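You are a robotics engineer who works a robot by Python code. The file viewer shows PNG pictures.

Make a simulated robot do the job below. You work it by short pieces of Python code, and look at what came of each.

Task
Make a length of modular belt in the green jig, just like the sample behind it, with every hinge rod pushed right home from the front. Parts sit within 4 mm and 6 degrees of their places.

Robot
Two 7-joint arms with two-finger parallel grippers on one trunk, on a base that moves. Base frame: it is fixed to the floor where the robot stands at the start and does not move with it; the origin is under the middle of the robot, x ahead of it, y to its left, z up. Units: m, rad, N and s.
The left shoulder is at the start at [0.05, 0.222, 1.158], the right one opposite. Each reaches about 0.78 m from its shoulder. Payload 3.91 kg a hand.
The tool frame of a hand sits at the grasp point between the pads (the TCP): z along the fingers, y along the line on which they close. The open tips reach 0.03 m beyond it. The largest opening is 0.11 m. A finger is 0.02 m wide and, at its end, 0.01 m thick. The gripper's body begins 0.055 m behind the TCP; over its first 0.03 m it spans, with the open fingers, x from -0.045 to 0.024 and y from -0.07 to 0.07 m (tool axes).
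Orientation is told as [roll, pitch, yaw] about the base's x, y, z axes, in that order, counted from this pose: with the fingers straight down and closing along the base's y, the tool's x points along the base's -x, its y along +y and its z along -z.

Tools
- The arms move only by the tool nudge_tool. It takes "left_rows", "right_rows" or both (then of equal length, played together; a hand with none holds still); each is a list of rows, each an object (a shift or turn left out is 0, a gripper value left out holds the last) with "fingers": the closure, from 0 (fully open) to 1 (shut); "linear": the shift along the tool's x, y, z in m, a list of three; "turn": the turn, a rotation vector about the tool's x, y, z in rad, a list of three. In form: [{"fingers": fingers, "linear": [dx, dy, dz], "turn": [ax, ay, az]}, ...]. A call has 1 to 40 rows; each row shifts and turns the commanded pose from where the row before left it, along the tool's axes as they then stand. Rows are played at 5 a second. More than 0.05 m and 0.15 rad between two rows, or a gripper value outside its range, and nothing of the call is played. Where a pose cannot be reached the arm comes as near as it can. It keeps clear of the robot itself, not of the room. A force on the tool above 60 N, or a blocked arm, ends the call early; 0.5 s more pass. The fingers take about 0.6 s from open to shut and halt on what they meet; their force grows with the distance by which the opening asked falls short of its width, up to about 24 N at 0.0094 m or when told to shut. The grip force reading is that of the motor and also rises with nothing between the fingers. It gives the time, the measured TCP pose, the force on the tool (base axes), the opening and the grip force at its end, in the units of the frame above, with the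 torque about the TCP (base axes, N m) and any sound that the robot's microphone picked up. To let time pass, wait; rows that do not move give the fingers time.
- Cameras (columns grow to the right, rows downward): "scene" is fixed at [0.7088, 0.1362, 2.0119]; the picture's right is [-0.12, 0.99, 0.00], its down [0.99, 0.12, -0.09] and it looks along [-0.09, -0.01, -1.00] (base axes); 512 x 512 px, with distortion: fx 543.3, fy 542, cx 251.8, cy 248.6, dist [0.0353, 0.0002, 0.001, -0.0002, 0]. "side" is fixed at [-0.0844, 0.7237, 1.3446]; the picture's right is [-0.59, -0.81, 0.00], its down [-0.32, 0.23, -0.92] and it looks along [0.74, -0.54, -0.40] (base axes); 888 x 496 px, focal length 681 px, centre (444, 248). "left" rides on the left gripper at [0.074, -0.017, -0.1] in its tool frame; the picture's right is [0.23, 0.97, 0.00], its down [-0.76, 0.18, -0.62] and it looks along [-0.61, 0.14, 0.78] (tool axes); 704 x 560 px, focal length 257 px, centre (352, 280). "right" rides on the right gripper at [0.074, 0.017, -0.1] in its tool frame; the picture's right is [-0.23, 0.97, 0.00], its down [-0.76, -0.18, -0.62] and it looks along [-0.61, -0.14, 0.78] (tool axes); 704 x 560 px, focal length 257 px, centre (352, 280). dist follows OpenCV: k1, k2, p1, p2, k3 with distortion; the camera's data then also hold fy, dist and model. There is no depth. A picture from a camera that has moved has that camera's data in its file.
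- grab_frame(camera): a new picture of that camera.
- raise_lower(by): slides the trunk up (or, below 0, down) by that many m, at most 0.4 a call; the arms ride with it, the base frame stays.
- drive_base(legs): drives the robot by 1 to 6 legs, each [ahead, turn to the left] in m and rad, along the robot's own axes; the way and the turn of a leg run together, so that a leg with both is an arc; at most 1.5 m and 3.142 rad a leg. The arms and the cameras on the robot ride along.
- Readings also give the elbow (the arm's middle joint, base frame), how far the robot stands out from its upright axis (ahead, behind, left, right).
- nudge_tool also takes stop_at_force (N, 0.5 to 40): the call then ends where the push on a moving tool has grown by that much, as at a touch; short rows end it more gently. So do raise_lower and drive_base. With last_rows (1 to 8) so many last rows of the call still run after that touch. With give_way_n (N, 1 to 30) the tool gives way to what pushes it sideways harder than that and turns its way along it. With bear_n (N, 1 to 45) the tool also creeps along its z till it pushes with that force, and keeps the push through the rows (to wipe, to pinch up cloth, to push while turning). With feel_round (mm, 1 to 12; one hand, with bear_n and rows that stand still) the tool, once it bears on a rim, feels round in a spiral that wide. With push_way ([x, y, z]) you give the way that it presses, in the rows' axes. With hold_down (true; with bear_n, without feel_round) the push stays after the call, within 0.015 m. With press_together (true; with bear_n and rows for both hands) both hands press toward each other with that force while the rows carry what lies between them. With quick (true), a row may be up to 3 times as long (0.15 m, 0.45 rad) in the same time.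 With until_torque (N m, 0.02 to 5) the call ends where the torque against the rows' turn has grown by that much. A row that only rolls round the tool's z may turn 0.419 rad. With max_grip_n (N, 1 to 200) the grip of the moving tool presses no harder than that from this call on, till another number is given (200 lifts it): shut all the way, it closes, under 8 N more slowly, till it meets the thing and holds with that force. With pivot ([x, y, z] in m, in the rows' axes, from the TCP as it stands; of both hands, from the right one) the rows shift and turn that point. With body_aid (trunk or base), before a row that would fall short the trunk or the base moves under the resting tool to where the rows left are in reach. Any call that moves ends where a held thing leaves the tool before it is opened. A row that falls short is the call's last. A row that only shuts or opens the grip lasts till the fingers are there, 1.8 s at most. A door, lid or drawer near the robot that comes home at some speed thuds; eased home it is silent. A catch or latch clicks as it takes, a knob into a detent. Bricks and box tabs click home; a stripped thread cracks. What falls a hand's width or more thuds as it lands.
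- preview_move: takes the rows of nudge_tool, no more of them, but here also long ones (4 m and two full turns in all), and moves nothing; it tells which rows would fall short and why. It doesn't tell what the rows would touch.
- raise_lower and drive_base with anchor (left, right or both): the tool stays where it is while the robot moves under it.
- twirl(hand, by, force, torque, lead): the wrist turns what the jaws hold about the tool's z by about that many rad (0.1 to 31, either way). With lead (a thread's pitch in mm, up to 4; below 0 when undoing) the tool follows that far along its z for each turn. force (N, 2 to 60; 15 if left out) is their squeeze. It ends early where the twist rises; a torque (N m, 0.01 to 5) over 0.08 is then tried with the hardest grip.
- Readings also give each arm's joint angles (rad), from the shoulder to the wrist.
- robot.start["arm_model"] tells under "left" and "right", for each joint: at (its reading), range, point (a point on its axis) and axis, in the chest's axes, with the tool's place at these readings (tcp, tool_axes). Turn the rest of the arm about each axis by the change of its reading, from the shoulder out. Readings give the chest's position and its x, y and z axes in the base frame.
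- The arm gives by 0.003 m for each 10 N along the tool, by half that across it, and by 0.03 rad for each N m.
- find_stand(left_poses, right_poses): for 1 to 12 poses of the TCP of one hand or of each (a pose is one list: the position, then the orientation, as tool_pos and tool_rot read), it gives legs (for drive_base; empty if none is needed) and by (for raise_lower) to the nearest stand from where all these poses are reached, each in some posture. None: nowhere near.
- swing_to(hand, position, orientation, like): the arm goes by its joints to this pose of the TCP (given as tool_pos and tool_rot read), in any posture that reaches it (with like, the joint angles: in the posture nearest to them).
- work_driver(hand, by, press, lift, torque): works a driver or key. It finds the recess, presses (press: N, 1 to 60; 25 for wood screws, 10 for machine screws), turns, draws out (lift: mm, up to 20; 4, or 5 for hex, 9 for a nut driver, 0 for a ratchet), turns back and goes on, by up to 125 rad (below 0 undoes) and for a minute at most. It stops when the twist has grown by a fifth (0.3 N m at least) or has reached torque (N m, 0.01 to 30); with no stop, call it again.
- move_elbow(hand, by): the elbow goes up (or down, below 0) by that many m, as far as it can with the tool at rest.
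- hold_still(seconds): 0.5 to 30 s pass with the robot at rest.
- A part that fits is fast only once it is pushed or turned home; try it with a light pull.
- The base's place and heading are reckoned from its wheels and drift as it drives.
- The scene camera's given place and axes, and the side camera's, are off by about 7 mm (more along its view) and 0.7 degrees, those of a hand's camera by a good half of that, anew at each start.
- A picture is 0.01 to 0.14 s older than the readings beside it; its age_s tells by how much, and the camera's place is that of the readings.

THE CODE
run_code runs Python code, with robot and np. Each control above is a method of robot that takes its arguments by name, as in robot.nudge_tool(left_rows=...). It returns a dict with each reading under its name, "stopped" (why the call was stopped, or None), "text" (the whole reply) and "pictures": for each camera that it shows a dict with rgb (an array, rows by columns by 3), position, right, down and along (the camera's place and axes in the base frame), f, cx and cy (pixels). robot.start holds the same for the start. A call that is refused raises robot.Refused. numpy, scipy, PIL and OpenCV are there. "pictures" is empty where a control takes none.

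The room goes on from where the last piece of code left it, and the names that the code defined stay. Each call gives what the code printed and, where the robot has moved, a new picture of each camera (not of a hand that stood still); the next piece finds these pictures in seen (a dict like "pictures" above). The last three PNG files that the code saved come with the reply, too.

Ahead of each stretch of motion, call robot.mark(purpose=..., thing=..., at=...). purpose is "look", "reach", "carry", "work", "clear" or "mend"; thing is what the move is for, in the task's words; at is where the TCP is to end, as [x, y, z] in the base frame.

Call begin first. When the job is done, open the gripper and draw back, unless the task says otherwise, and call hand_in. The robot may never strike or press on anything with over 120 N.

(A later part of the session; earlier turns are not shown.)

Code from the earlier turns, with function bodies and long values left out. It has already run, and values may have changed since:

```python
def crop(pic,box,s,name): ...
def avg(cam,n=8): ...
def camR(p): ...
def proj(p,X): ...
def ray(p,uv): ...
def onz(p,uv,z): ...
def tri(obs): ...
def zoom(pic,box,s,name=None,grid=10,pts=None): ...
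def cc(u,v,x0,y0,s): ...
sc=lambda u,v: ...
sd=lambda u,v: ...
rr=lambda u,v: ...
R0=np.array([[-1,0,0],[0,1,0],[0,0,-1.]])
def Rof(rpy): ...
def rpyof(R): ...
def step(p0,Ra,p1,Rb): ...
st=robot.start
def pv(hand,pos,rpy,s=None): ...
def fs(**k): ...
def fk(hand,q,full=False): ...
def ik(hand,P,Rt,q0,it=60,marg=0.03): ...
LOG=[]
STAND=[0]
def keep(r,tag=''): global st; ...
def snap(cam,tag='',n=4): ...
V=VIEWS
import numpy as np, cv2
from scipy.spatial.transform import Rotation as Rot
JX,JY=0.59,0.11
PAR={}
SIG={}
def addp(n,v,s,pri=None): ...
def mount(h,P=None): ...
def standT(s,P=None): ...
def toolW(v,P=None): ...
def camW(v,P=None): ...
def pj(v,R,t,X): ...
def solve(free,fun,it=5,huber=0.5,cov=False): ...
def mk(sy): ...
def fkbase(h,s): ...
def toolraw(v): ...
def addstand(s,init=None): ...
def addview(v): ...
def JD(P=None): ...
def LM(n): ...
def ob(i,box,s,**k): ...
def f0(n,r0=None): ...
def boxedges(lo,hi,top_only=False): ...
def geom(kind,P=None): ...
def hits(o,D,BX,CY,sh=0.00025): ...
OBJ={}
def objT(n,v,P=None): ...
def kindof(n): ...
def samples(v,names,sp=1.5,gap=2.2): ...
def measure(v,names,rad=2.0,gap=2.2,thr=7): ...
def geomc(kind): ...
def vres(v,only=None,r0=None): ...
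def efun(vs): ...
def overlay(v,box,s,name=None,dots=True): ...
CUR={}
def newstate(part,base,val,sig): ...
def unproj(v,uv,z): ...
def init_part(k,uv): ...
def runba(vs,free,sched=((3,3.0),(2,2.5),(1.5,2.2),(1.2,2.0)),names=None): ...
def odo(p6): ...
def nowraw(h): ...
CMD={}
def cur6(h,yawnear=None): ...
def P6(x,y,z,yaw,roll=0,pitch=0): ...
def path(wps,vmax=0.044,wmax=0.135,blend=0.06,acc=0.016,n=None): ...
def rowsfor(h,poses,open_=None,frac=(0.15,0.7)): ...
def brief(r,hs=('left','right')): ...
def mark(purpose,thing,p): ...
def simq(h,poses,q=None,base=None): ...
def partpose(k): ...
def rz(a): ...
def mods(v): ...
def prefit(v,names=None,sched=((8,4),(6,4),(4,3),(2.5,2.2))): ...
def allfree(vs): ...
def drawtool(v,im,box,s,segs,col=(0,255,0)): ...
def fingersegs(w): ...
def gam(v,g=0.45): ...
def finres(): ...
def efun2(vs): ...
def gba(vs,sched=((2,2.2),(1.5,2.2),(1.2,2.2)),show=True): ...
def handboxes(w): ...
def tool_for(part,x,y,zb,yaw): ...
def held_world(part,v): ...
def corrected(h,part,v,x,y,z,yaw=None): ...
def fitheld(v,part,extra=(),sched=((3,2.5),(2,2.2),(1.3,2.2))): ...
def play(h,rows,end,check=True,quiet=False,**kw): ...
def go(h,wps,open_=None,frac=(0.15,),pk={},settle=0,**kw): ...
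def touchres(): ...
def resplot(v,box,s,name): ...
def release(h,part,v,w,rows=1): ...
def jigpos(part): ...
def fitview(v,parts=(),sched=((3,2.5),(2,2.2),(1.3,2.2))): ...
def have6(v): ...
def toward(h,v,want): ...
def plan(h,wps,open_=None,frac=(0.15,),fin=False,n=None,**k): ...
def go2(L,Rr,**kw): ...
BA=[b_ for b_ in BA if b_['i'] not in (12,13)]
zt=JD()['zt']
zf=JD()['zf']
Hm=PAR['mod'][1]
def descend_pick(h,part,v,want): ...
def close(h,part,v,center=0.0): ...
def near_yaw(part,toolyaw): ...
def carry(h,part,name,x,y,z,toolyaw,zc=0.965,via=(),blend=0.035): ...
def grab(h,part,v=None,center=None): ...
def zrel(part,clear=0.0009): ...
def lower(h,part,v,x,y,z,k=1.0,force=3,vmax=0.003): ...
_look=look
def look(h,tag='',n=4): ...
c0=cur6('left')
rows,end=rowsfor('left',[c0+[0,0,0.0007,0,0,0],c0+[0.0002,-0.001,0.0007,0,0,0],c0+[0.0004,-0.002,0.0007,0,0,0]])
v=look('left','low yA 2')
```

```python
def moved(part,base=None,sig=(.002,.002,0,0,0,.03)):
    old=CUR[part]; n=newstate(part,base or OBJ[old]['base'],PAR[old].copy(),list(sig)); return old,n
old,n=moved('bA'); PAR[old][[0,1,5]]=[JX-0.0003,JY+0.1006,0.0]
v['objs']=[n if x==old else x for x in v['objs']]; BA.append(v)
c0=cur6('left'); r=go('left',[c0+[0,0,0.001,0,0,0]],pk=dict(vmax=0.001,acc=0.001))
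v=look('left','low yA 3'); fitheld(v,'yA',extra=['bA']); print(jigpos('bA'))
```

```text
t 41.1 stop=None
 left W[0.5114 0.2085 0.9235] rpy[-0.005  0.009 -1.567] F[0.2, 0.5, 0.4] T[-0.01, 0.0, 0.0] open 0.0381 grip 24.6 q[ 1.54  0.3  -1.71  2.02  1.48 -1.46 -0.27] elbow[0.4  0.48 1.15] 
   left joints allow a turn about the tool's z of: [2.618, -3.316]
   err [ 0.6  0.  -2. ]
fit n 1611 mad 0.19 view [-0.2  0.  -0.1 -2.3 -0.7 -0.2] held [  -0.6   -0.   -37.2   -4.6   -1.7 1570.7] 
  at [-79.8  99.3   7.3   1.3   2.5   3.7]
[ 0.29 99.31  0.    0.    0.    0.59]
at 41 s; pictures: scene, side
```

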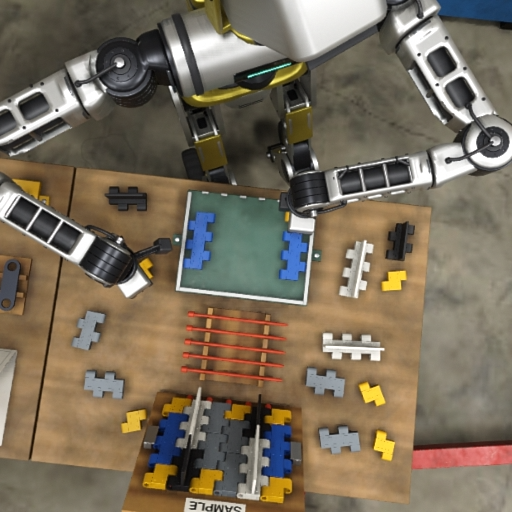

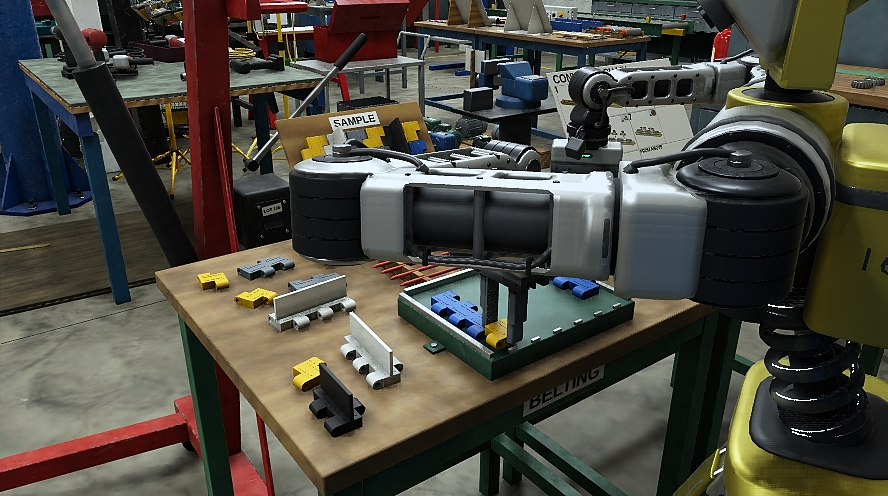

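```python
def jac(h,s,tip=0.0):
    q=s[h+'_joint angles']; p,R,pts,ax=fk(h,q,True); p=p+R[:,2]*tip; C=standT(STAND[0])[0]@np.array(s['chest axes']).T
    return np.r_[C@np.cross(ax,p-pts).T,C@ax.T]
def d6(a,b): return np.r_[b[:3]-a[:3],Rot.from_matrix(Rof(b[3:])@Rof(a[3:]).T).as_rotvec()]
V[28]['cmd']=V[29]['cmd']-np.array([0.5,0.6,-8.9,0.7,4.3,4.5])/1000
J=jac('left',V[30]['st']); print(J.round(3)); N=np.linalg.svd(J)[2][-1]; print('null',N.round(2))
print('per mm x,y,z (mrad):\n',np.linalg.pinv(J)[:,:3].T.round(2))
for i in (28,29,30,31):
    e=d6(V[i]['cmd'],have6(V[i])); print(i,'err',(e*1000).round(1),'dq_err',(np.linalg.pinv(J)@e*1000).round(1),V[i]['st']['left_joint angles'],V[i]['st']['chest position'])
for i in (29,30,31):
    dc=d6(V[i-1]['cmd'],V[i]['cmd']); da=d6(have6(V[i-1]),have6(V[i])); dq=np.array(V[i]['st']['left_joint angles'])-V[i-1]['st']['left_joint angles']
    print(i,'cmd',(np.linalg.pinv(J)@dc*1000).round(1),'\n   vis',(np.linalg.pinv(J)@da*1000).round(1),'\n   enc',(dq*1000).round(0),'null part',(dq@N*1000).round(1),'J dq',(J@dq*1000).round(1),(da*1000).round(1))
for t_,l in LOG[-9:]: print(l['time_s'],l['right_joint angles'],l['right_tool_pos'],l['chest position'])
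```

```text
[[ 0.216  0.081  0.161 -0.286 -0.181  0.052  0.   ]
 [ 0.098  0.337 -0.167 -0.122 -0.052 -0.183 -0.   ]
 [ 0.267 -0.006  0.284  0.023  0.    -0.001 -0.   ]
 [ 0.413  0.025 -0.742 -0.117 -0.273 -0.961  0.004]
 [-0.911  0.011 -0.67   0.091  0.954 -0.276 -0.006]
 [-0.     1.     0.026 -0.989  0.121  0.002  1.   ]]
null [-0.56  0.07  0.52  0.   -0.32 -0.55 -0.05]
per mm x,y,z (mrad):
 [[-0.01 -1.2   0.31 -4.05  0.6   0.04 -2.88]
 [ 0.22  3.29 -0.22  1.03 -0.03  0.23 -2.26]
 [ 1.74  0.22  1.84  0.58  2.48 -1.44  0.01]]
28 err [-0.4 -0.8 -0.3 -4.8  1.5 -4.9] dq_err [-2.1  0.6  1.   0.4  1.1  3.  -5.2] [1.555, 0.316, -1.691, 2.03, 1.508, -1.463, -0.283] [0.219, 0.0727, 1.1618]
29 err [-0.8  1.3 -0.1 -0.5  0.9 -0.4] dq_err [-0.1  5.4 -0.5  4.1  0.1  0.4 -1.8] [1.543, 0.318, -1.709, 2.028, 1.482, -1.456, -0.274] [0.2189, 0.0728, 1.1619]
30 err [-0.5  1.3 -0.8  0.5  3.3 -0.9] dq_err [-1.1  3.8 -1.6  0.5  1.1 -0.1 -4.3] [1.543, 0.309, -1.709, 2.019, 1.485, -1.457, -0.274] [0.219, 0.0727, 1.1618]
31 err [-0.4  0.  -1.8  0.7  3.  -0.8] dq_err [-3.1 -0.9 -3.1 -1.9 -1.5  1.1 -1.6] [1.541, 0.305, -1.707, 2.018, 1.485, -1.459, -0.272] [0.219, 0.0727, 1.1618]
29 cmd [-14.1  -3.3 -17.5  -6.9 -22.8  10.2   4.2] 
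   vis [-12.2   1.5 -19.   -3.2 -23.7   7.7   7.6] 
   enc [-12.   2. -18.  -2. -26.   7.   9.] null part 1.5 J dq [ 0.3  2.8 -8.4  9.1 -4.   9.4] [ 0.1  2.7 -8.8  8.7 -1.3  9. ]
30 cmd [ 0.8 -6.9  1.8 -3.3  2.  -1.4  3.4] 
   vis [-0.3 -8.5  0.8 -6.9  3.  -2.   0.8] 
   enc [ 0. -9.  0. -9.  3. -1.  0.] null part -1.1 J dq [ 1.2 -1.9 -0.1  1.   2.2  0.3] [ 0.7 -2.   0.1  1.   2.4 -0.5]
31 cmd [ 1.7  0.2  1.8  0.6  2.5 -1.4  0. ] 
   vis [-0.2 -4.5  0.3 -1.9 -0.2 -0.3  2.8] 
   enc [-2. -4.  2. -1.  0. -2.  2.] null part 2.9 J dq [-0.3 -1.4  0.  -0.4  0.9 -1. ] [ 0.2 -1.3  0.   0.2 -0.3  0.1]
28.3 [1.391, 0.433, -1.567, 1.84, -1.74, 1.546, 0.264] [0.592, 0.1936, 0.9118] [0.2185, 0.0729, 1.1626]
28.9 [1.391, 0.433, -1.567, 1.841, -1.74, 1.546, 0.264] [0.5918, 0.1935, 0.9118] [0.2185, 0.0728, 1.1626]
33.6 [1.442, 1.464, -1.468, 2.187, -1.595, 1.553, -1.168] [0.6628, -0.0963, 0.9645] [0.2185, 0.0728, 1.1625]
34.9 [1.442, 1.464, -1.468, 2.187, -1.597, 1.553, -1.166] [0.6627, -0.0963, 0.9646] [0.2184, 0.0728, 1.1625]
35.9 [1.442, 1.464, -1.468, 2.187, -1.597, 1.553, -1.166] [0.6627, -0.0963, 0.9646] [0.2185, 0.0728, 1.1625]
38.2 [1.445, 1.464, -1.466, 2.187, -1.593, 1.559, -1.166] [0.6628, -0.0963, 0.9645] [0.219, 0.0727, 1.1618]
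39.4 [1.445, 1.464, -1.466, 2.187, -1.593, 1.559, -1.166] [0.6627, -0.0962, 0.9646] [0.2189, 0.0728, 1.1619]
40.3 [1.445, 1.464, -1.466, 2.187, -1.593, 1.559, -1.166] [0.6627, -0.0963, 0.9645] [0.219, 0.0727, 1.1618]
41.1 [1.445, 1.464, -1.466, 2.187, -1.593, 1.559, -1.166] [0.6628, -0.0963, 0.9646] [0.219, 0.0727, 1.1618]
at 41 s; pictures: none, as the robot has not moved
```

```python
r=play('left',[{}]*5,CMD['left'],check=False)
v=look('left','low yA 4'); fitheld(v,'yA',extra=['bA']); print(jigpos('bA')); e=d6(v['cmd'],have6(v)); print((e*1000).round(1),st['left_joint angles'])
```

```text
t 42.2 stop=None
 left W[0.5115 0.2085 0.9235] rpy[-0.005  0.009 -1.567] F[0.6, -0.1, 0.4] T[-0.01, 0.02, -0.01] open 0.0381 grip 24.2 q[ 1.54  0.3  -1.71  2.02  1.48 -1.46 -0.27] elbow[0.4  0.48 1.15] 
   left joints allow a turn about the tool's z of: [2.618, -3.316]
   err [ 0.7  0.  -2. ]
fit n 1610 mad 0.19 view [-0.2 -0.1 -0.1 -2.3 -0.6 -0.1] held [  -0.6   -0.   -37.2   -4.6   -1.8 1570.8] 
  at [-79.7  99.2   7.3   1.2   2.5   3.8]
[ 0.28 99.33  0.    0.    0.    0.6 ]
[-0.3 -0.1 -1.8  0.5  3.1 -0.8] [1.541, 0.305, -1.707, 2.019, 1.485, -1.459, -0.271]
at 42 s; pictures: scene, side
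```

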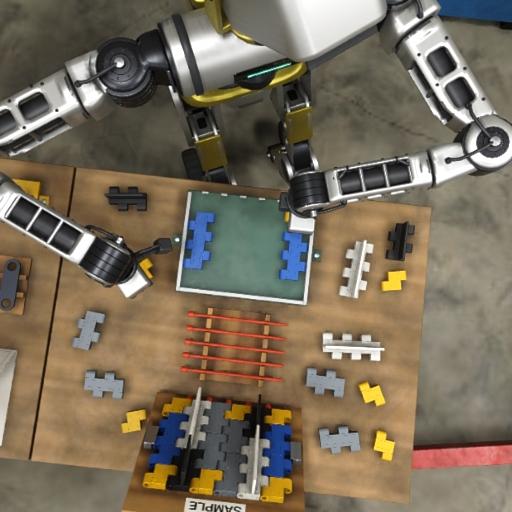

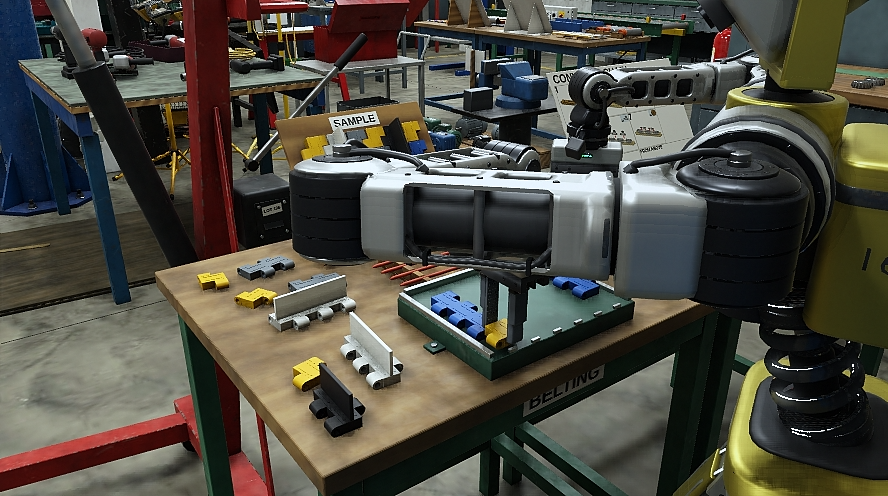

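```python
c0=cur6('left'); rows,end=rowsfor('left',[c0+[-0.0001,0.0012,0.0002,0,0,0],c0+[-0.0002,0.0016,0.001,0,0,0]])
r=play('left',rows,end)
v=look('left','low yA 5'); fitheld(v,'yA',extra=['bA']); print(jigpos('bA')); e=d6(v['cmd'],have6(v)); print((e*1000).round(1),st['left_joint angles'])
```

```text
t 43.1 stop=None
 left W[0.5098 0.2108 0.9263] rpy[-0.005  0.009 -1.567] F[0.1, 0.8, 0.0] T[-0.03, -0.03, -0.01] open 0.0381 grip 24.0 q[ 1.54  0.31 -1.7   2.03  1.49 -1.46 -0.27] elbow[0.4  0.48 1.15] 
   left joints allow a turn about the tool's z of: [2.618, -3.316]
   err [-0.8  0.7 -0.2]
fit n 1621 mad 0.20 view [-0.2  0.1 -0.8 -2.6 -0.5 -0. ] held [  -0.6   -0.   -37.1   -4.7   -1.8 1570. ] 
  at [-81.1 101.5   9.3   0.8   2.8   3.4]
[ 0.36 99.38  0.    0.    0.    0.53]
[-1.4  0.5 -0.8  0.3  3.5 -0.4] [1.545, 0.314, -1.705, 2.026, 1.489, -1.461, -0.272]
at 43 s; pictures: scene, side
```

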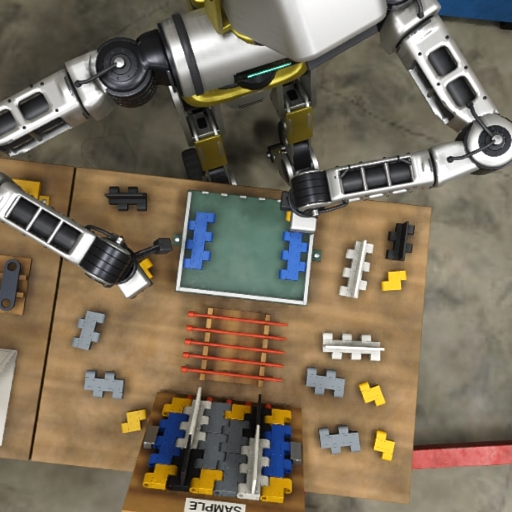

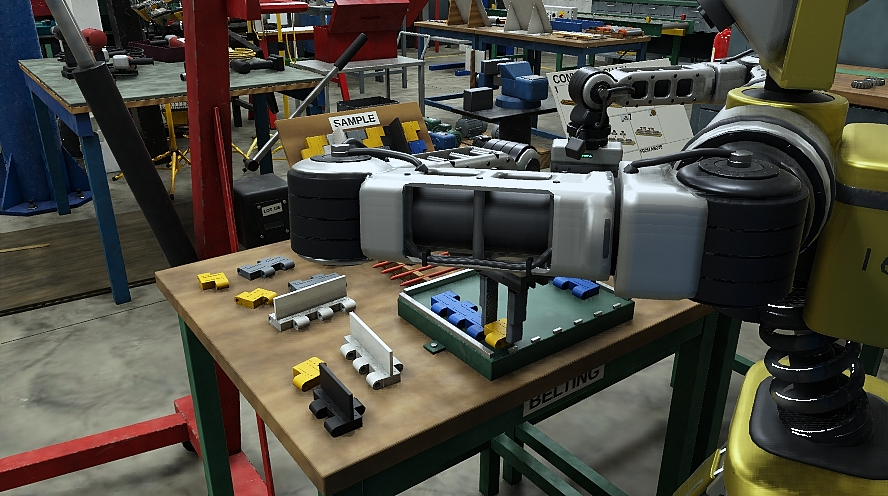

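```python
ERR={'left':[],'right':[]}
def noteerr(v):
    e=d6(v['cmd'],have6(v)); ERR[v['cam']].append((v['i'],e)); return e
for i in(28,29,30,31,33): noteerr(V[i])
def offs(h,n=6): return np.mean([e for i,e in ERR[h][-n:]],0)
def aim(h,v,want,pers=0.35):
    e=d6(v['cmd'],have6(v)); t=toward(h,v,want); t[:3]+=(1-pers)*(e[:3]-offs(h)[:3]); return t
def trim(h,part,v,x,y,z,rot=False):
    want=tool_for(part,JX+x,JY+y,zf+z,np.round(held_world(part,v)[5]/np.pi)*np.pi); t=aim(h,v,want); c0=cur6(h)
    if not rot:
        t[3:]=c0[3:]; t[:3]+=(have6(v)[:3]+np.array([x,y,z])-held_world(part,v)[:3])-want[:3]
    print('trim',((t-c0)*1000).round(1))
    rows,end=rowsfor(h,[t]); r=play(h,rows,end,check=False,quiet=True,stop_at_force=4); print(r['stopped'],r[h+'_wrist_force'])
    v=look(h,'trim '+part); fitheld(v,part); print('  e',(noteerr(v)*1000).round(1)); return v
v=trim('left','yA',v,-0.080,0.1003,0.0085)
```

```text
trim [ 0.6 -1.1 -0.9  0.   0.   0. ]
None [-0.2, 0.8, 0.1]
fit n 1613 mad 0.19 view [ 0.2  0.5  0.  -2.2 -0.3 -0.3] held [  -0.6   -0.   -37.2   -4.5   -1.8 1570.4] 
  at [-79.3  99.8   8.2   1.4   2.8   3.4]
  e [-0.3  0.  -1.   0.7  3.4 -0.8]
at 44 s; pictures: scene, side
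```

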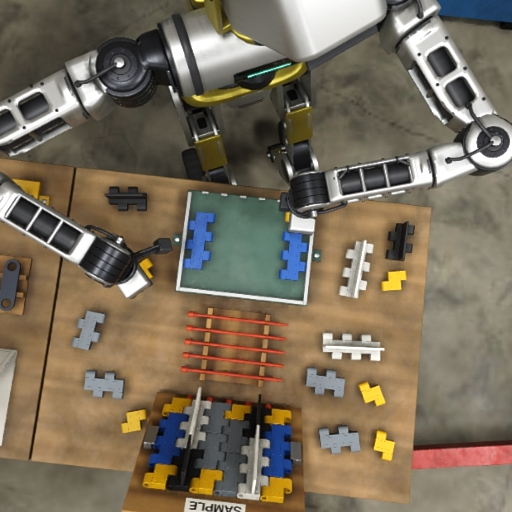

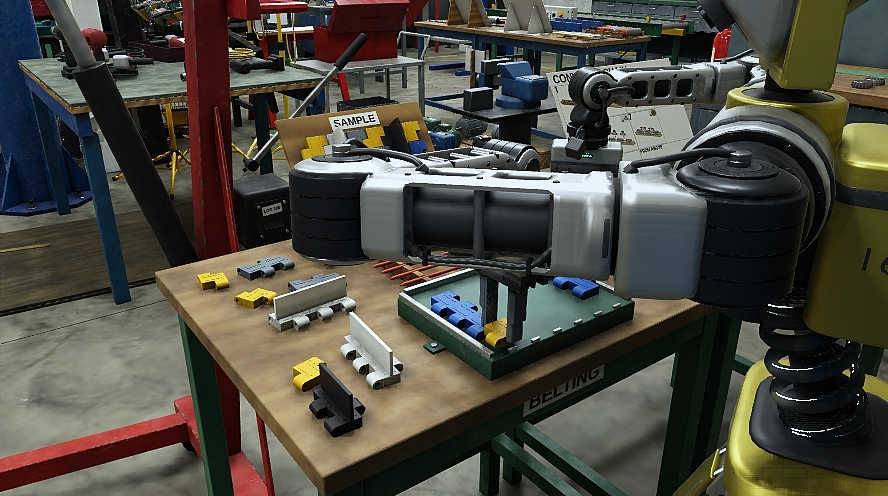

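```python
def free_z(part):
    n=CUR[part]; SIG[n][2:5]=[.003,.05,.05]
def check_seated(h,part,also=()):
    v=look(h,'released '+part); PAR['view%d'%v['i']][:]=PAR['view%d'%(v['i']-1)] if V[v['i']-1]['cam']==h else 0
    n=CUR[part]; fitview(v,[part],sched=((5,3),(3,2.5),(2,2.2))); free_z(part); fitview(v,[part],sched=((2,2.2),(1.3,2.2)))
    if abs(PAR[n][2])<0.001 and max(abs(PAR[n][3:5]))<0.04:
        PAR[n][2:5]=0; SIG[n][2:5]=0; fitview(v,[part,*also],sched=((1.5,2.2),(1.3,2.2)))
    else: print('NOT FLAT?')
    return v
mark('clear','yellow module',cur6('left')+[0,0,0.04,0,0,0])
release('left','yA',v,0.046)
v=check_seated('left','yA',['bA']); overlay(v,(250,130,500,320),5,'a.png')
```

```text
t 44.2 stop=None
 left W[0.5098 0.2079 0.9246] rpy[-0.005  0.009 -1.567] F[0.7, 0.1, -0.6] T[0.04, 0.02, -0.01] open 0.0460 grip 0.1 q[ 1.54  0.3  -1.7   2.02  1.49 -1.46 -0.27] elbow[0.4  0.48 1.15] 
   left joints allow a turn about the tool's z of: [2.618, -3.316]
fit n 1678 mad 0.21 view [ 0.3  0.2 -0.4 -2.2 -1.  -0. ]
   yA [-79.21  99.56   0.     0.     0.     0.37] sd [0.05 0.05 0.   0.   0.   1.99] n 240
fit n 1668 mad 0.19 view [ 0.3  0.2 -0.3 -2.1 -0.6 -0.2]
   yA [-79.26  99.63   0.37  -0.62   0.05   0.29] sd [0.07 0.17 0.28 5.73 5.04 2.07] n 242
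fit n 1664 mad 0.20 view [ 0.3  0.2 -0.4 -1.7 -1.1 -0. ]
   yA [-79.21  99.58   0.     0.     0.     0.37] sd [0.06 0.06 0.   0.   0.   2.16] n 239
   bA [ 0.33 99.41  0.    0.    0.    0.54] sd [0.06 0.04 0.   0.   0.   0.86] n 457
at 44 s; pictures: scene, left, side, a.png
```

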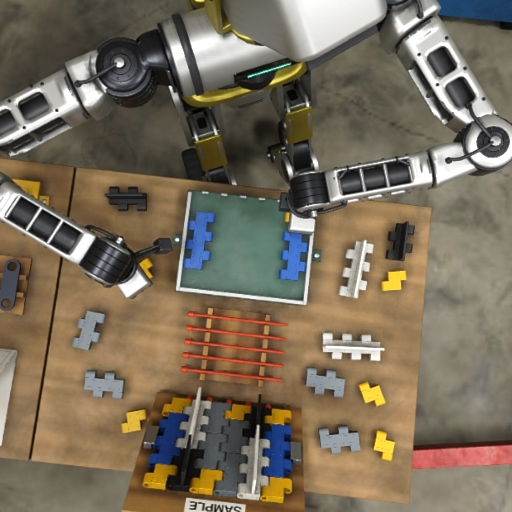

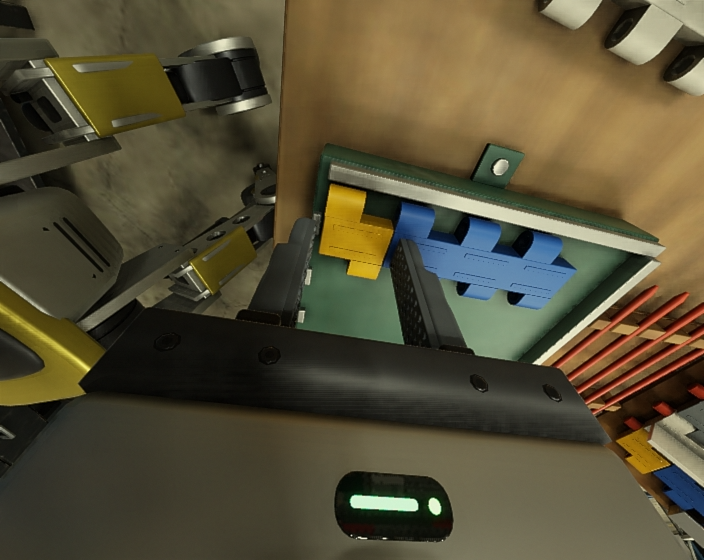

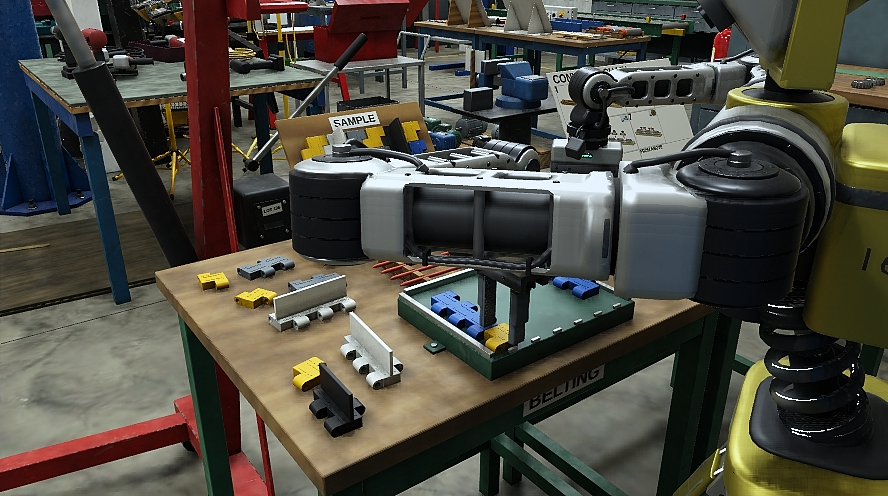

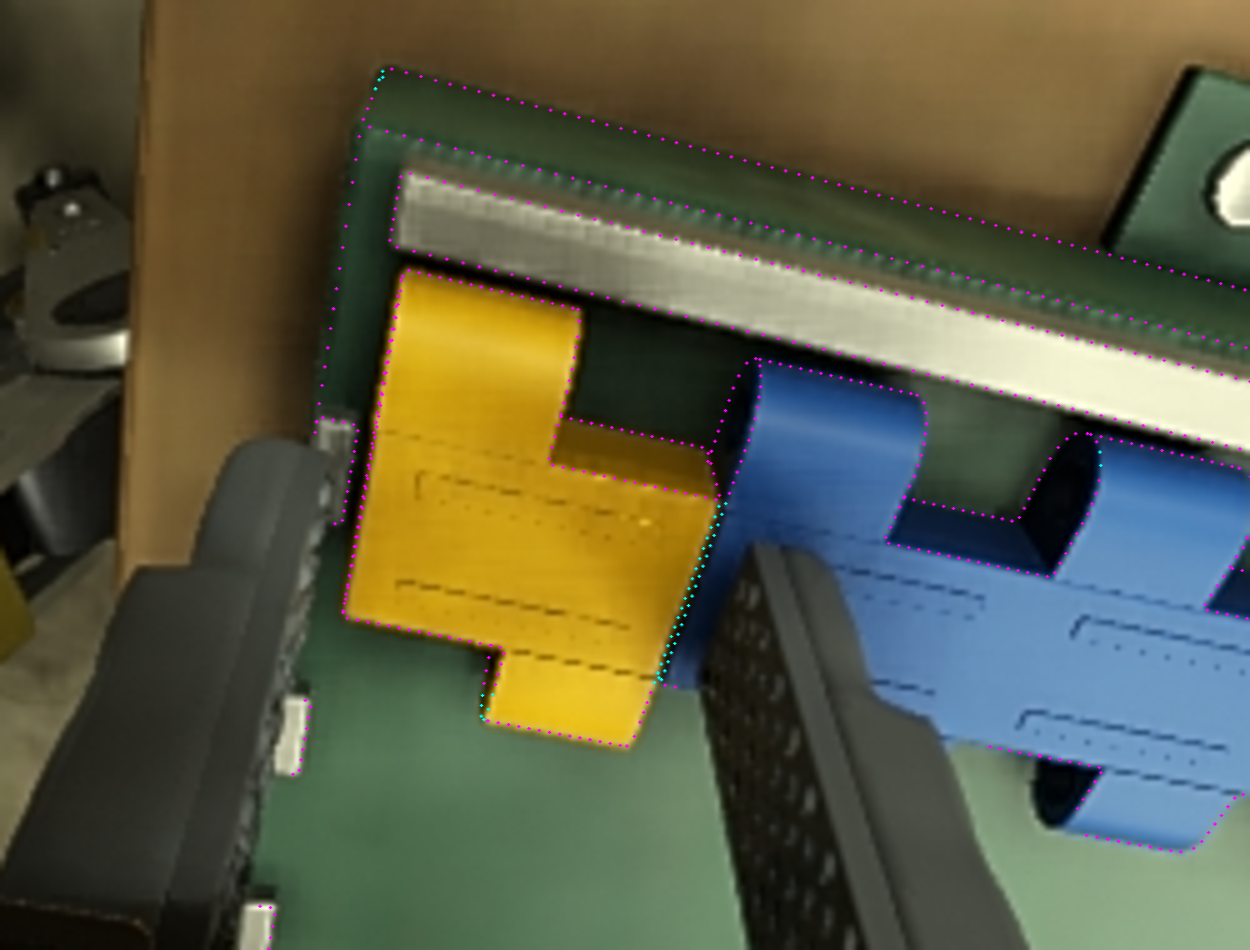

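```python
BA.append(v)
def reach(h,part,name,want,open_,zc=0.965,hov=0.014,via=(),frac=(0.3,),show=True,rise=None):
    mark('reach',name,want); c0=cur6(h,want[5]); up=c0.copy(); up[2]=max(zc,c0[2]); ov=want.copy(); ov[2]=max(zc,want[2]+hov+0.03)
    hv=want.copy(); hv[2]+=hov
    r=go(h,[up,*via,ov,hv],open_=open_,frac=frac,pk=dict(blend=0.035,fin=True))
    v=look(h,'hover '+part); prefit(v,sched=((5,3),(3,2.5))); fitview(v,[part]); print('  e',(noteerr(v)*1000).round(1))
    if show: overlay(v,(0,0,704,400),1.6,'a.png')
    return v
def descend_pick(h,part,v,want):
    t=aim(h,v,want); t[3:5]=cur6(h)[3:5]+0.5*(t[3:5]-cur6(h)[3:5]); print('corr',((t-cur6(h))*1000).round(1))
    r=go(h,[t],pk=dict(vmax=0.006,acc=0.003),stop_at_force=5); assert not r['stopped']
    v=look(h,'at '+part); fitview(v,[part]); d=have6(v)-want; d[5]=(d[5]+np.pi)%(2*np.pi)-np.pi; print('tool-want',(d*1000).round(1),'e',(noteerr(v)*1000).round(1)); return v
def finwant(part,k=0):
    c,a=partpose(part); return P6(*c,zt+Hm+0.036,a+k*np.pi)
v=reach('left','kL','black flight module',finwant('kL'),0.024,hov=0.036)
```

```text
t 48.3 stop=None
 left W[0.5413 0.4352 0.9332] rpy[ 0.001  0.002 -0.038] F[-0.7, 0.3, 0.0] T[0.02, -0.02, -0.01] open 0.0237 grip 0.0 q[ 1.54  0.84 -1.67  1.82  1.52 -1.46  0.52] elbow[0.27 0.57 1.16] 
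   left joints allow a turn about the tool's z of: [3.491, -2.443]
   err [-0.2  0.7 -1.5]
fit n 1303 mad 0.22 view [-0.6 -0.   0.5  0.6 -1.  -1. ]
   kL [-48.58 324.54   0.     0.     0.    -1.98] sd [0.08 0.07 0.   0.   0.   1.29] n 443
  e [-0.6  1.5 -1.   1.7  0.7 -2. ]
at 48 s; pictures: scene, left, side, a.png
```

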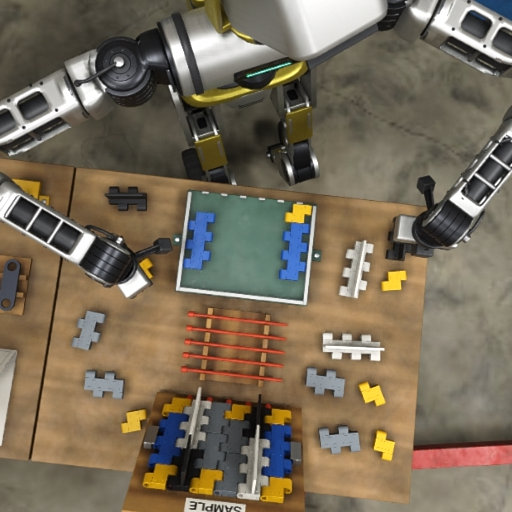

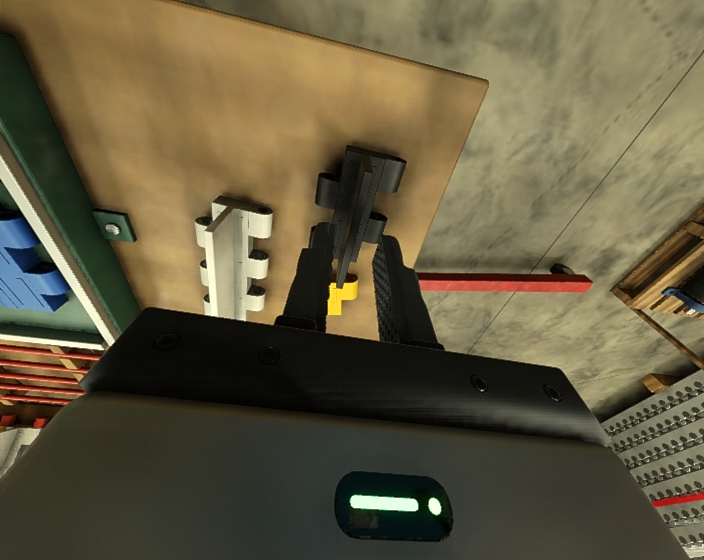

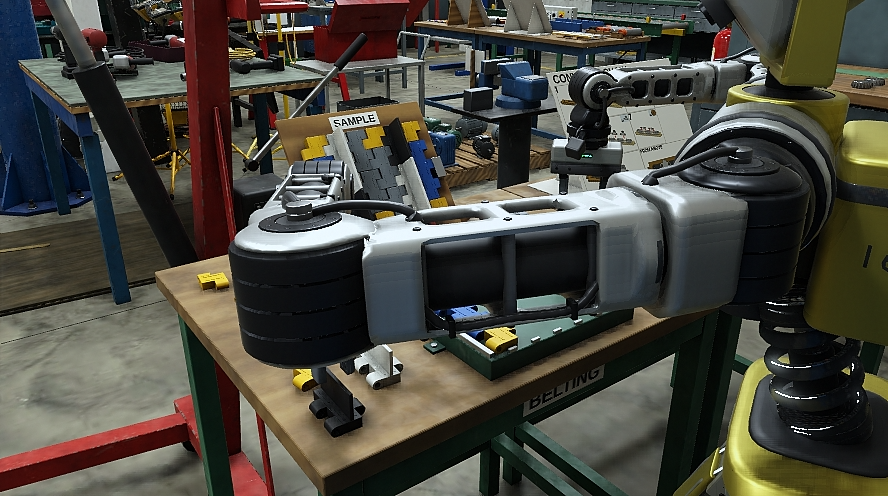

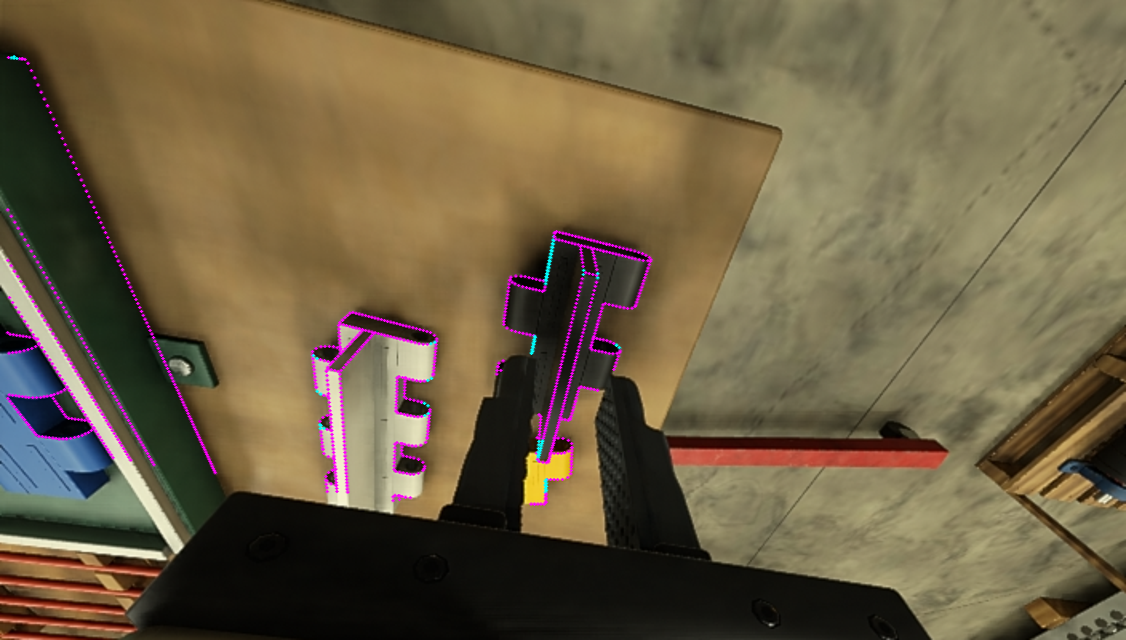

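```python
_carry=carry
def carry(h,part,name,x,y,z,toolyaw,zc=0.965,via=(),blend=0.035):
    ya=near_yaw(part,toolyaw); tg=tool_for(part,JX+x,JY+y,zf+z,ya); tg[5]+=2*np.pi*np.round((toolyaw-tg[5])/(2*np.pi))
    if ERR[h]: tg[:3]-=offs(h)[:3]
    mark('carry',name,tool_for(part,JX+x,JY+y,zf+0.003,ya))
    c0=cur6(h); up=c0.copy(); up[2]=zc; ov=tg.copy(); ov[2]=max(zc,tg[2]+0.03)
    r=go(h,[up,*via,ov,tg],pk=dict(blend=blend,fin=True))
    v=look(h,'hover slot '+part); prefit(v,[n for n in mods(v) if n!=CUR[part]],sched=((5,3),(3,2.5))); fitheld(v,part); print('  e',(noteerr(v)*1000).round(1)); return v
BA.append(v)
v=descend_pick('left','kL',v,finwant('kL')); BA.append(v)
close('left','kL',v)
v=carry('left','kL','black flight module',-0.0595,0.0592,0.016,0.0,zc=0.985); overlay(v,(180,60,560,340),3.6,'a.png')
```

```text
corr [  0.5  -1.  -35.1  -0.8  -0.4   4.5]
t 50.4 stop=None
 left W[0.541  0.434  0.8986] rpy[-0.     0.001 -0.028] F[0.5, 0.3, 0.2] T[0.02, 0.02, 0.02] open 0.0237 grip 0.0 q[ 1.51  0.82 -1.74  1.8   1.48 -1.38  0.54] elbow[0.28 0.57 1.15] 
   left joints allow a turn about the tool's z of: [3.491, -2.443]
   err [-1.1  0.4 -1. ]
fit n 906 mad 0.20 view [ 0.5 -0.3 -0.3  2.6 -1.5 -0.3]
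   kL [-48.67 324.38   0.     0.     0.    -1.95] sd [0.08 0.08 0.   0.   0.   1.24] n 435
tool-want [-0.  -1.1 -0.6  2.2 -0.6  5.8] e [-0.7 -0.1 -1.5  3.1 -0.3  3.8]
t 50.9 stop=None
 left W[0.5411 0.4339 0.8985] rpy[-0.     0.001 -0.028] F[0.2, 0.7, -0.4] T[-0.02, -0.04, 0.03] open 0.0038 grip 24.1 q[ 1.51  0.82 -1.74  1.8   1.48 -1.38  0.54] elbow[0.28 0.57 1.15] 
   left joints allow a turn about the tool's z of: [3.491, -2.443]
held [ -0.1   0.  -48.8  -2.2   0.6  -0. ]
t 54.0 stop=None
 left W[0.5298 0.1691 0.943 ] rpy[ 0.003  0.001 -0.001] F[0.5, 0.4, 0.0] T[-0.01, -0.01, 0.01] open 0.0045 grip 23.7 q[ 1.58  0.16 -1.68  1.9   1.54 -1.47  1.31] elbow[0.43 0.45 1.16] 
   left joints allow a turn about the tool's z of: [4.189, -1.571]
   err [-1.5  0.6 -2.1]
fit n 2057 mad 0.23 view [ 0.2  0.2  0.1  0.1 -0.2 -1.4] held [ -0.1   0.1 -48.7   0.8   5.7   3.5] 
  at [-59.9  59.5  15.7   3.4   6.3   1.2]
  e [-1.1  0.7 -1.5  0.3  1.2 -2.4]
at 54 s; pictures: scene, left, side, a.png
```

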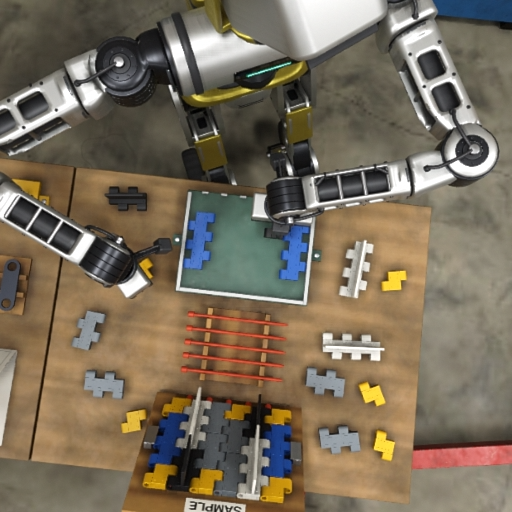

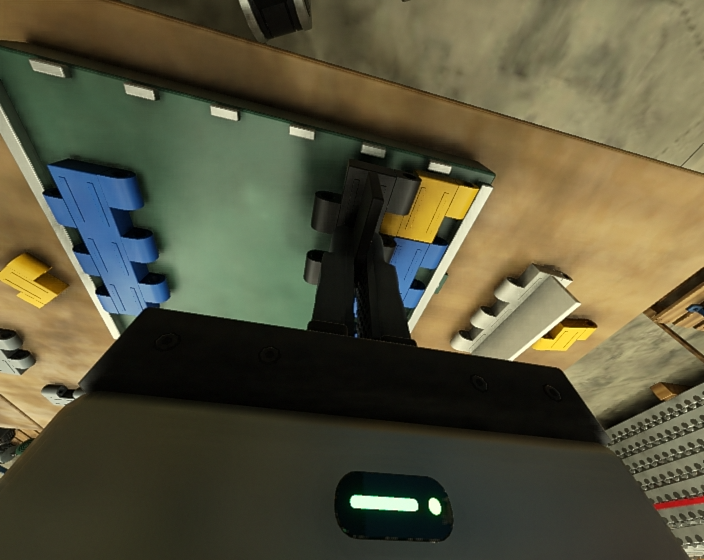

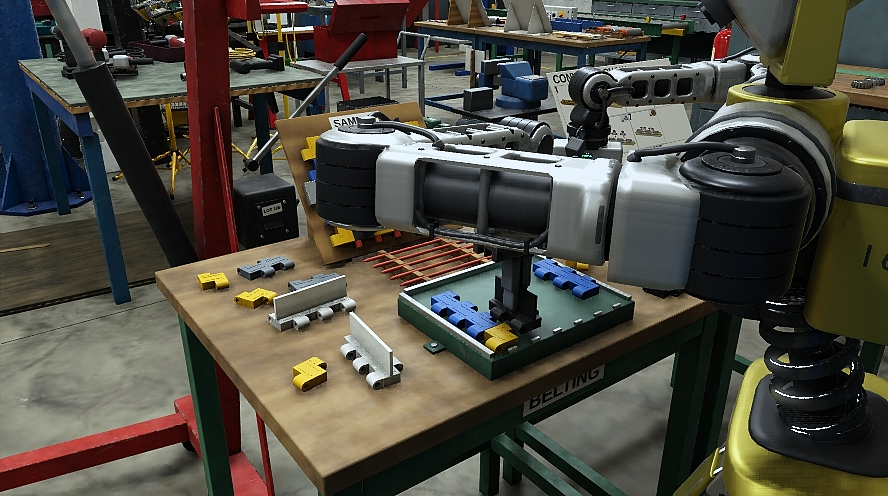

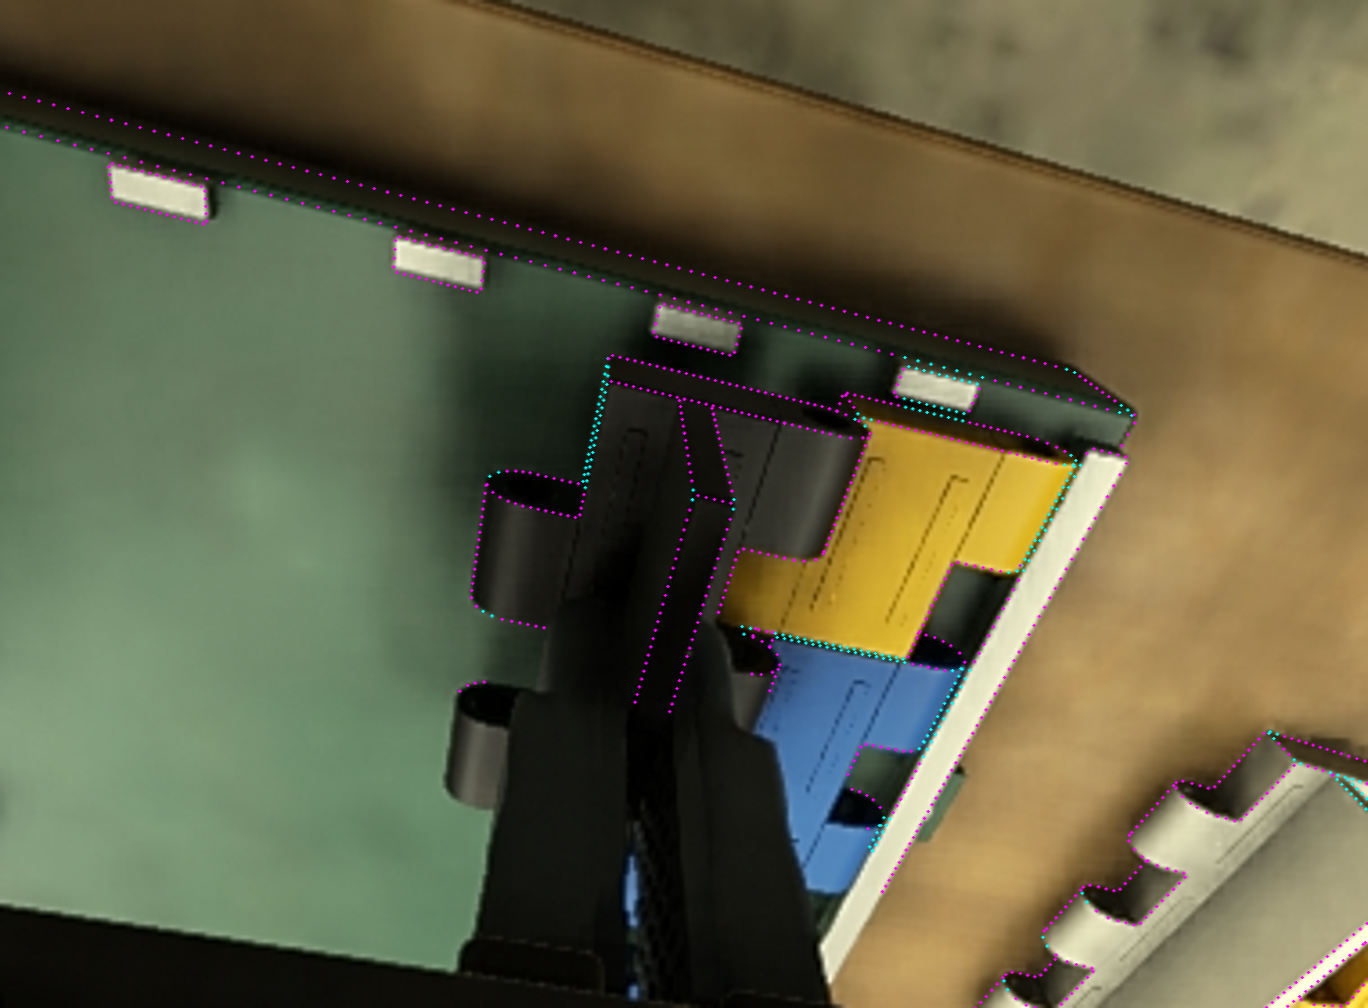

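```python
def lower(h,part,v,x,y,z,force=3,vmax=0.004,rot=True):
    want=tool_for(part,JX+x,JY+y,zf+z,np.round(held_world(part,v)[5]/np.pi)*np.pi); t=aim(h,v,want); c0=cur6(h)
    dr=t[3:]-c0[3:]
    if not rot or (max(abs(dr[:2]))<0.008 and abs(dr[2])<0.005):
        t[3:]=c0[3:]; t[:3]+=(have6(v)[:3]+np.array([x,y,z])-held_world(part,v)[:3])-want[:3]
    print('corr',((t-c0)*1000).round(1))
    m=t.copy(); m[2]=c0[2]-0.001; n=int(np.ceil((m[2]-t[2])/vmax))
    ps=[m]+[m+(t-m)*(i+1)/n for i in range(n)] if n>0 else [t]
    rows,end=rowsfor(h,ps); r=play(h,rows,end,stop_at_force=force)
    v=look(h,'low '+part); fitheld(v,part)
    if not r['stopped']: print('  e',(noteerr(v)*1000).round(1))
    return v
BA.append(v)
v=lower('left','kL',v,-0.05955,0.0593,0.0006); overlay(v,(280,120,520,330),5,'a.png')
```

```text
corr [  0.1  -0.  -15.3   0.    0.    0. ]
t 55.4 stop=None
 left W[0.5313 0.1684 0.9285] rpy[ 0.005  0.001 -0.001] F[-0.1, 0.2, -0.1] T[-0.05, 0.03, 0.01] open 0.0045 grip 24.1 q[ 1.55  0.15 -1.71  1.89  1.51 -1.45  1.31] elbow[0.43 0.44 1.16] 
   left joints allow a turn about the tool's z of: [4.189, -1.745]
   err [-0.1 -0.1 -1.4]
fit n 1942 mad 0.23 view [-0.4 -0.2 -0.  -1.5 -0.  -1.3] held [ -0.    0.1 -48.8  -1.1   4.9   5.1] 
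  at [-59.1  58.8   0.3   1.7   5.8   2.8]
  e [-0.4 -0.  -1.6  0.5  1.5 -2.4]
at 55 s; pictures: scene, left, side, a.png
```

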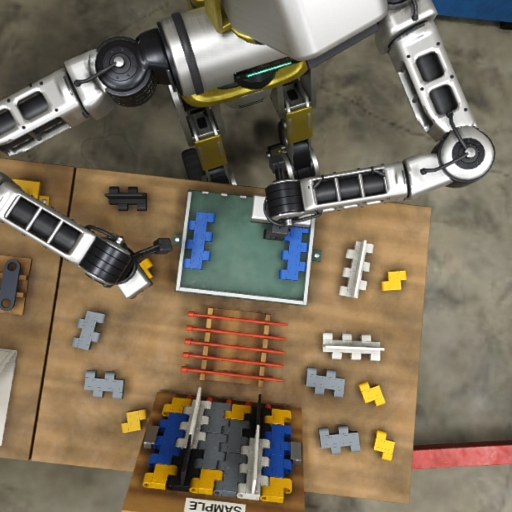

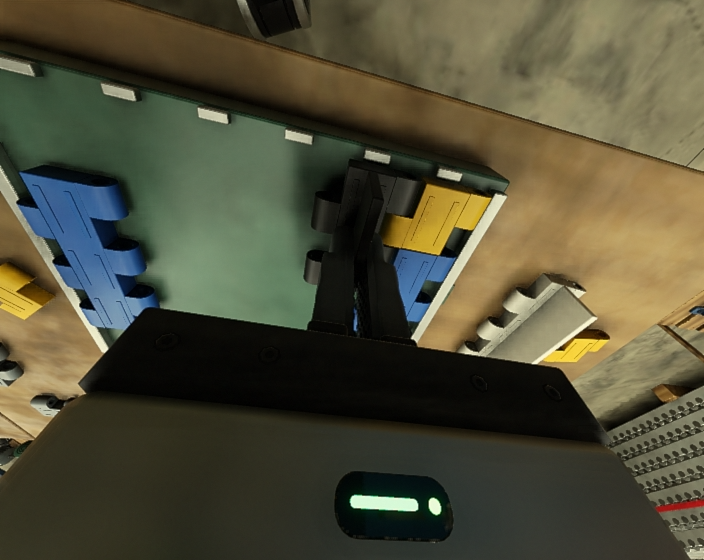

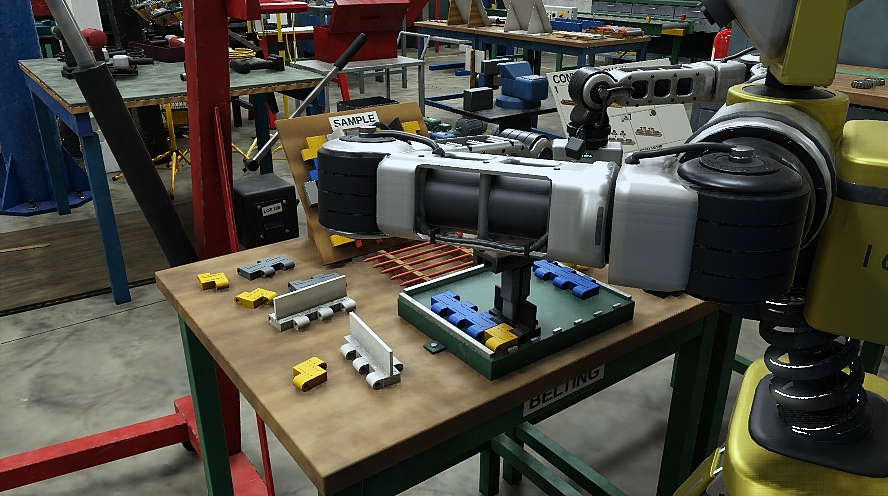

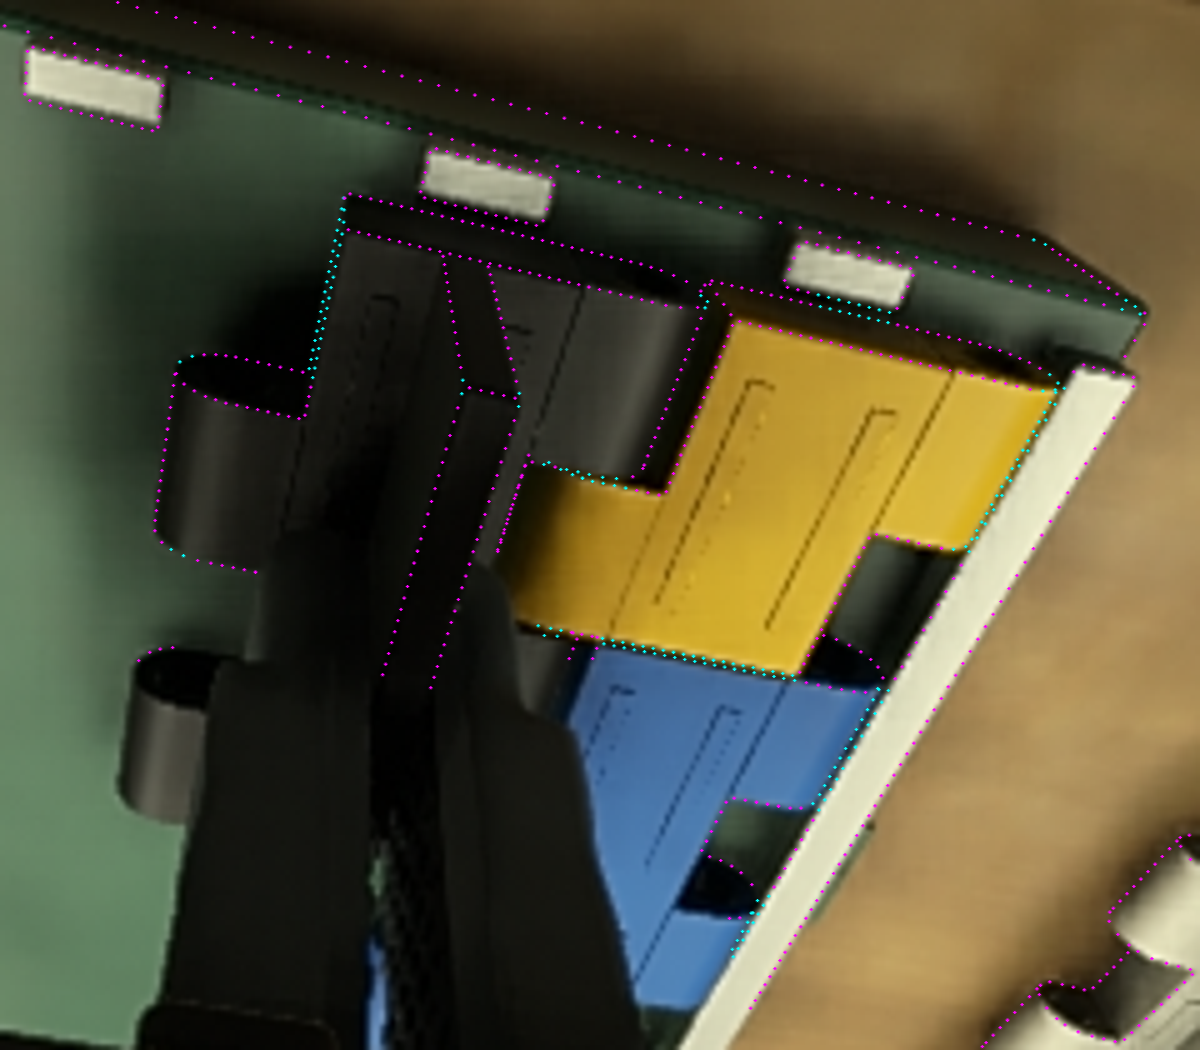

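```python
BA.append(v)
v=trim('left','kL',v,-0.0597,0.0600,0.0005)
```

```text
trim [-0.4  1.   0.   0.   0.   0. ]
None [0.2, 0.6, 0.6]
fit n 1938 mad 0.23 view [-0.8  0.7  0.9 -0.5 -0.2 -1.1] held [  0.1   0.1 -48.8  -0.    5.    2.4] 
  at [-59.2  59.5   1.    2.    5.7   0.1]
  e [-0.2 -0.2 -0.9 -0.2  1.3 -2.3]
at 56 s; pictures: scene, side
```

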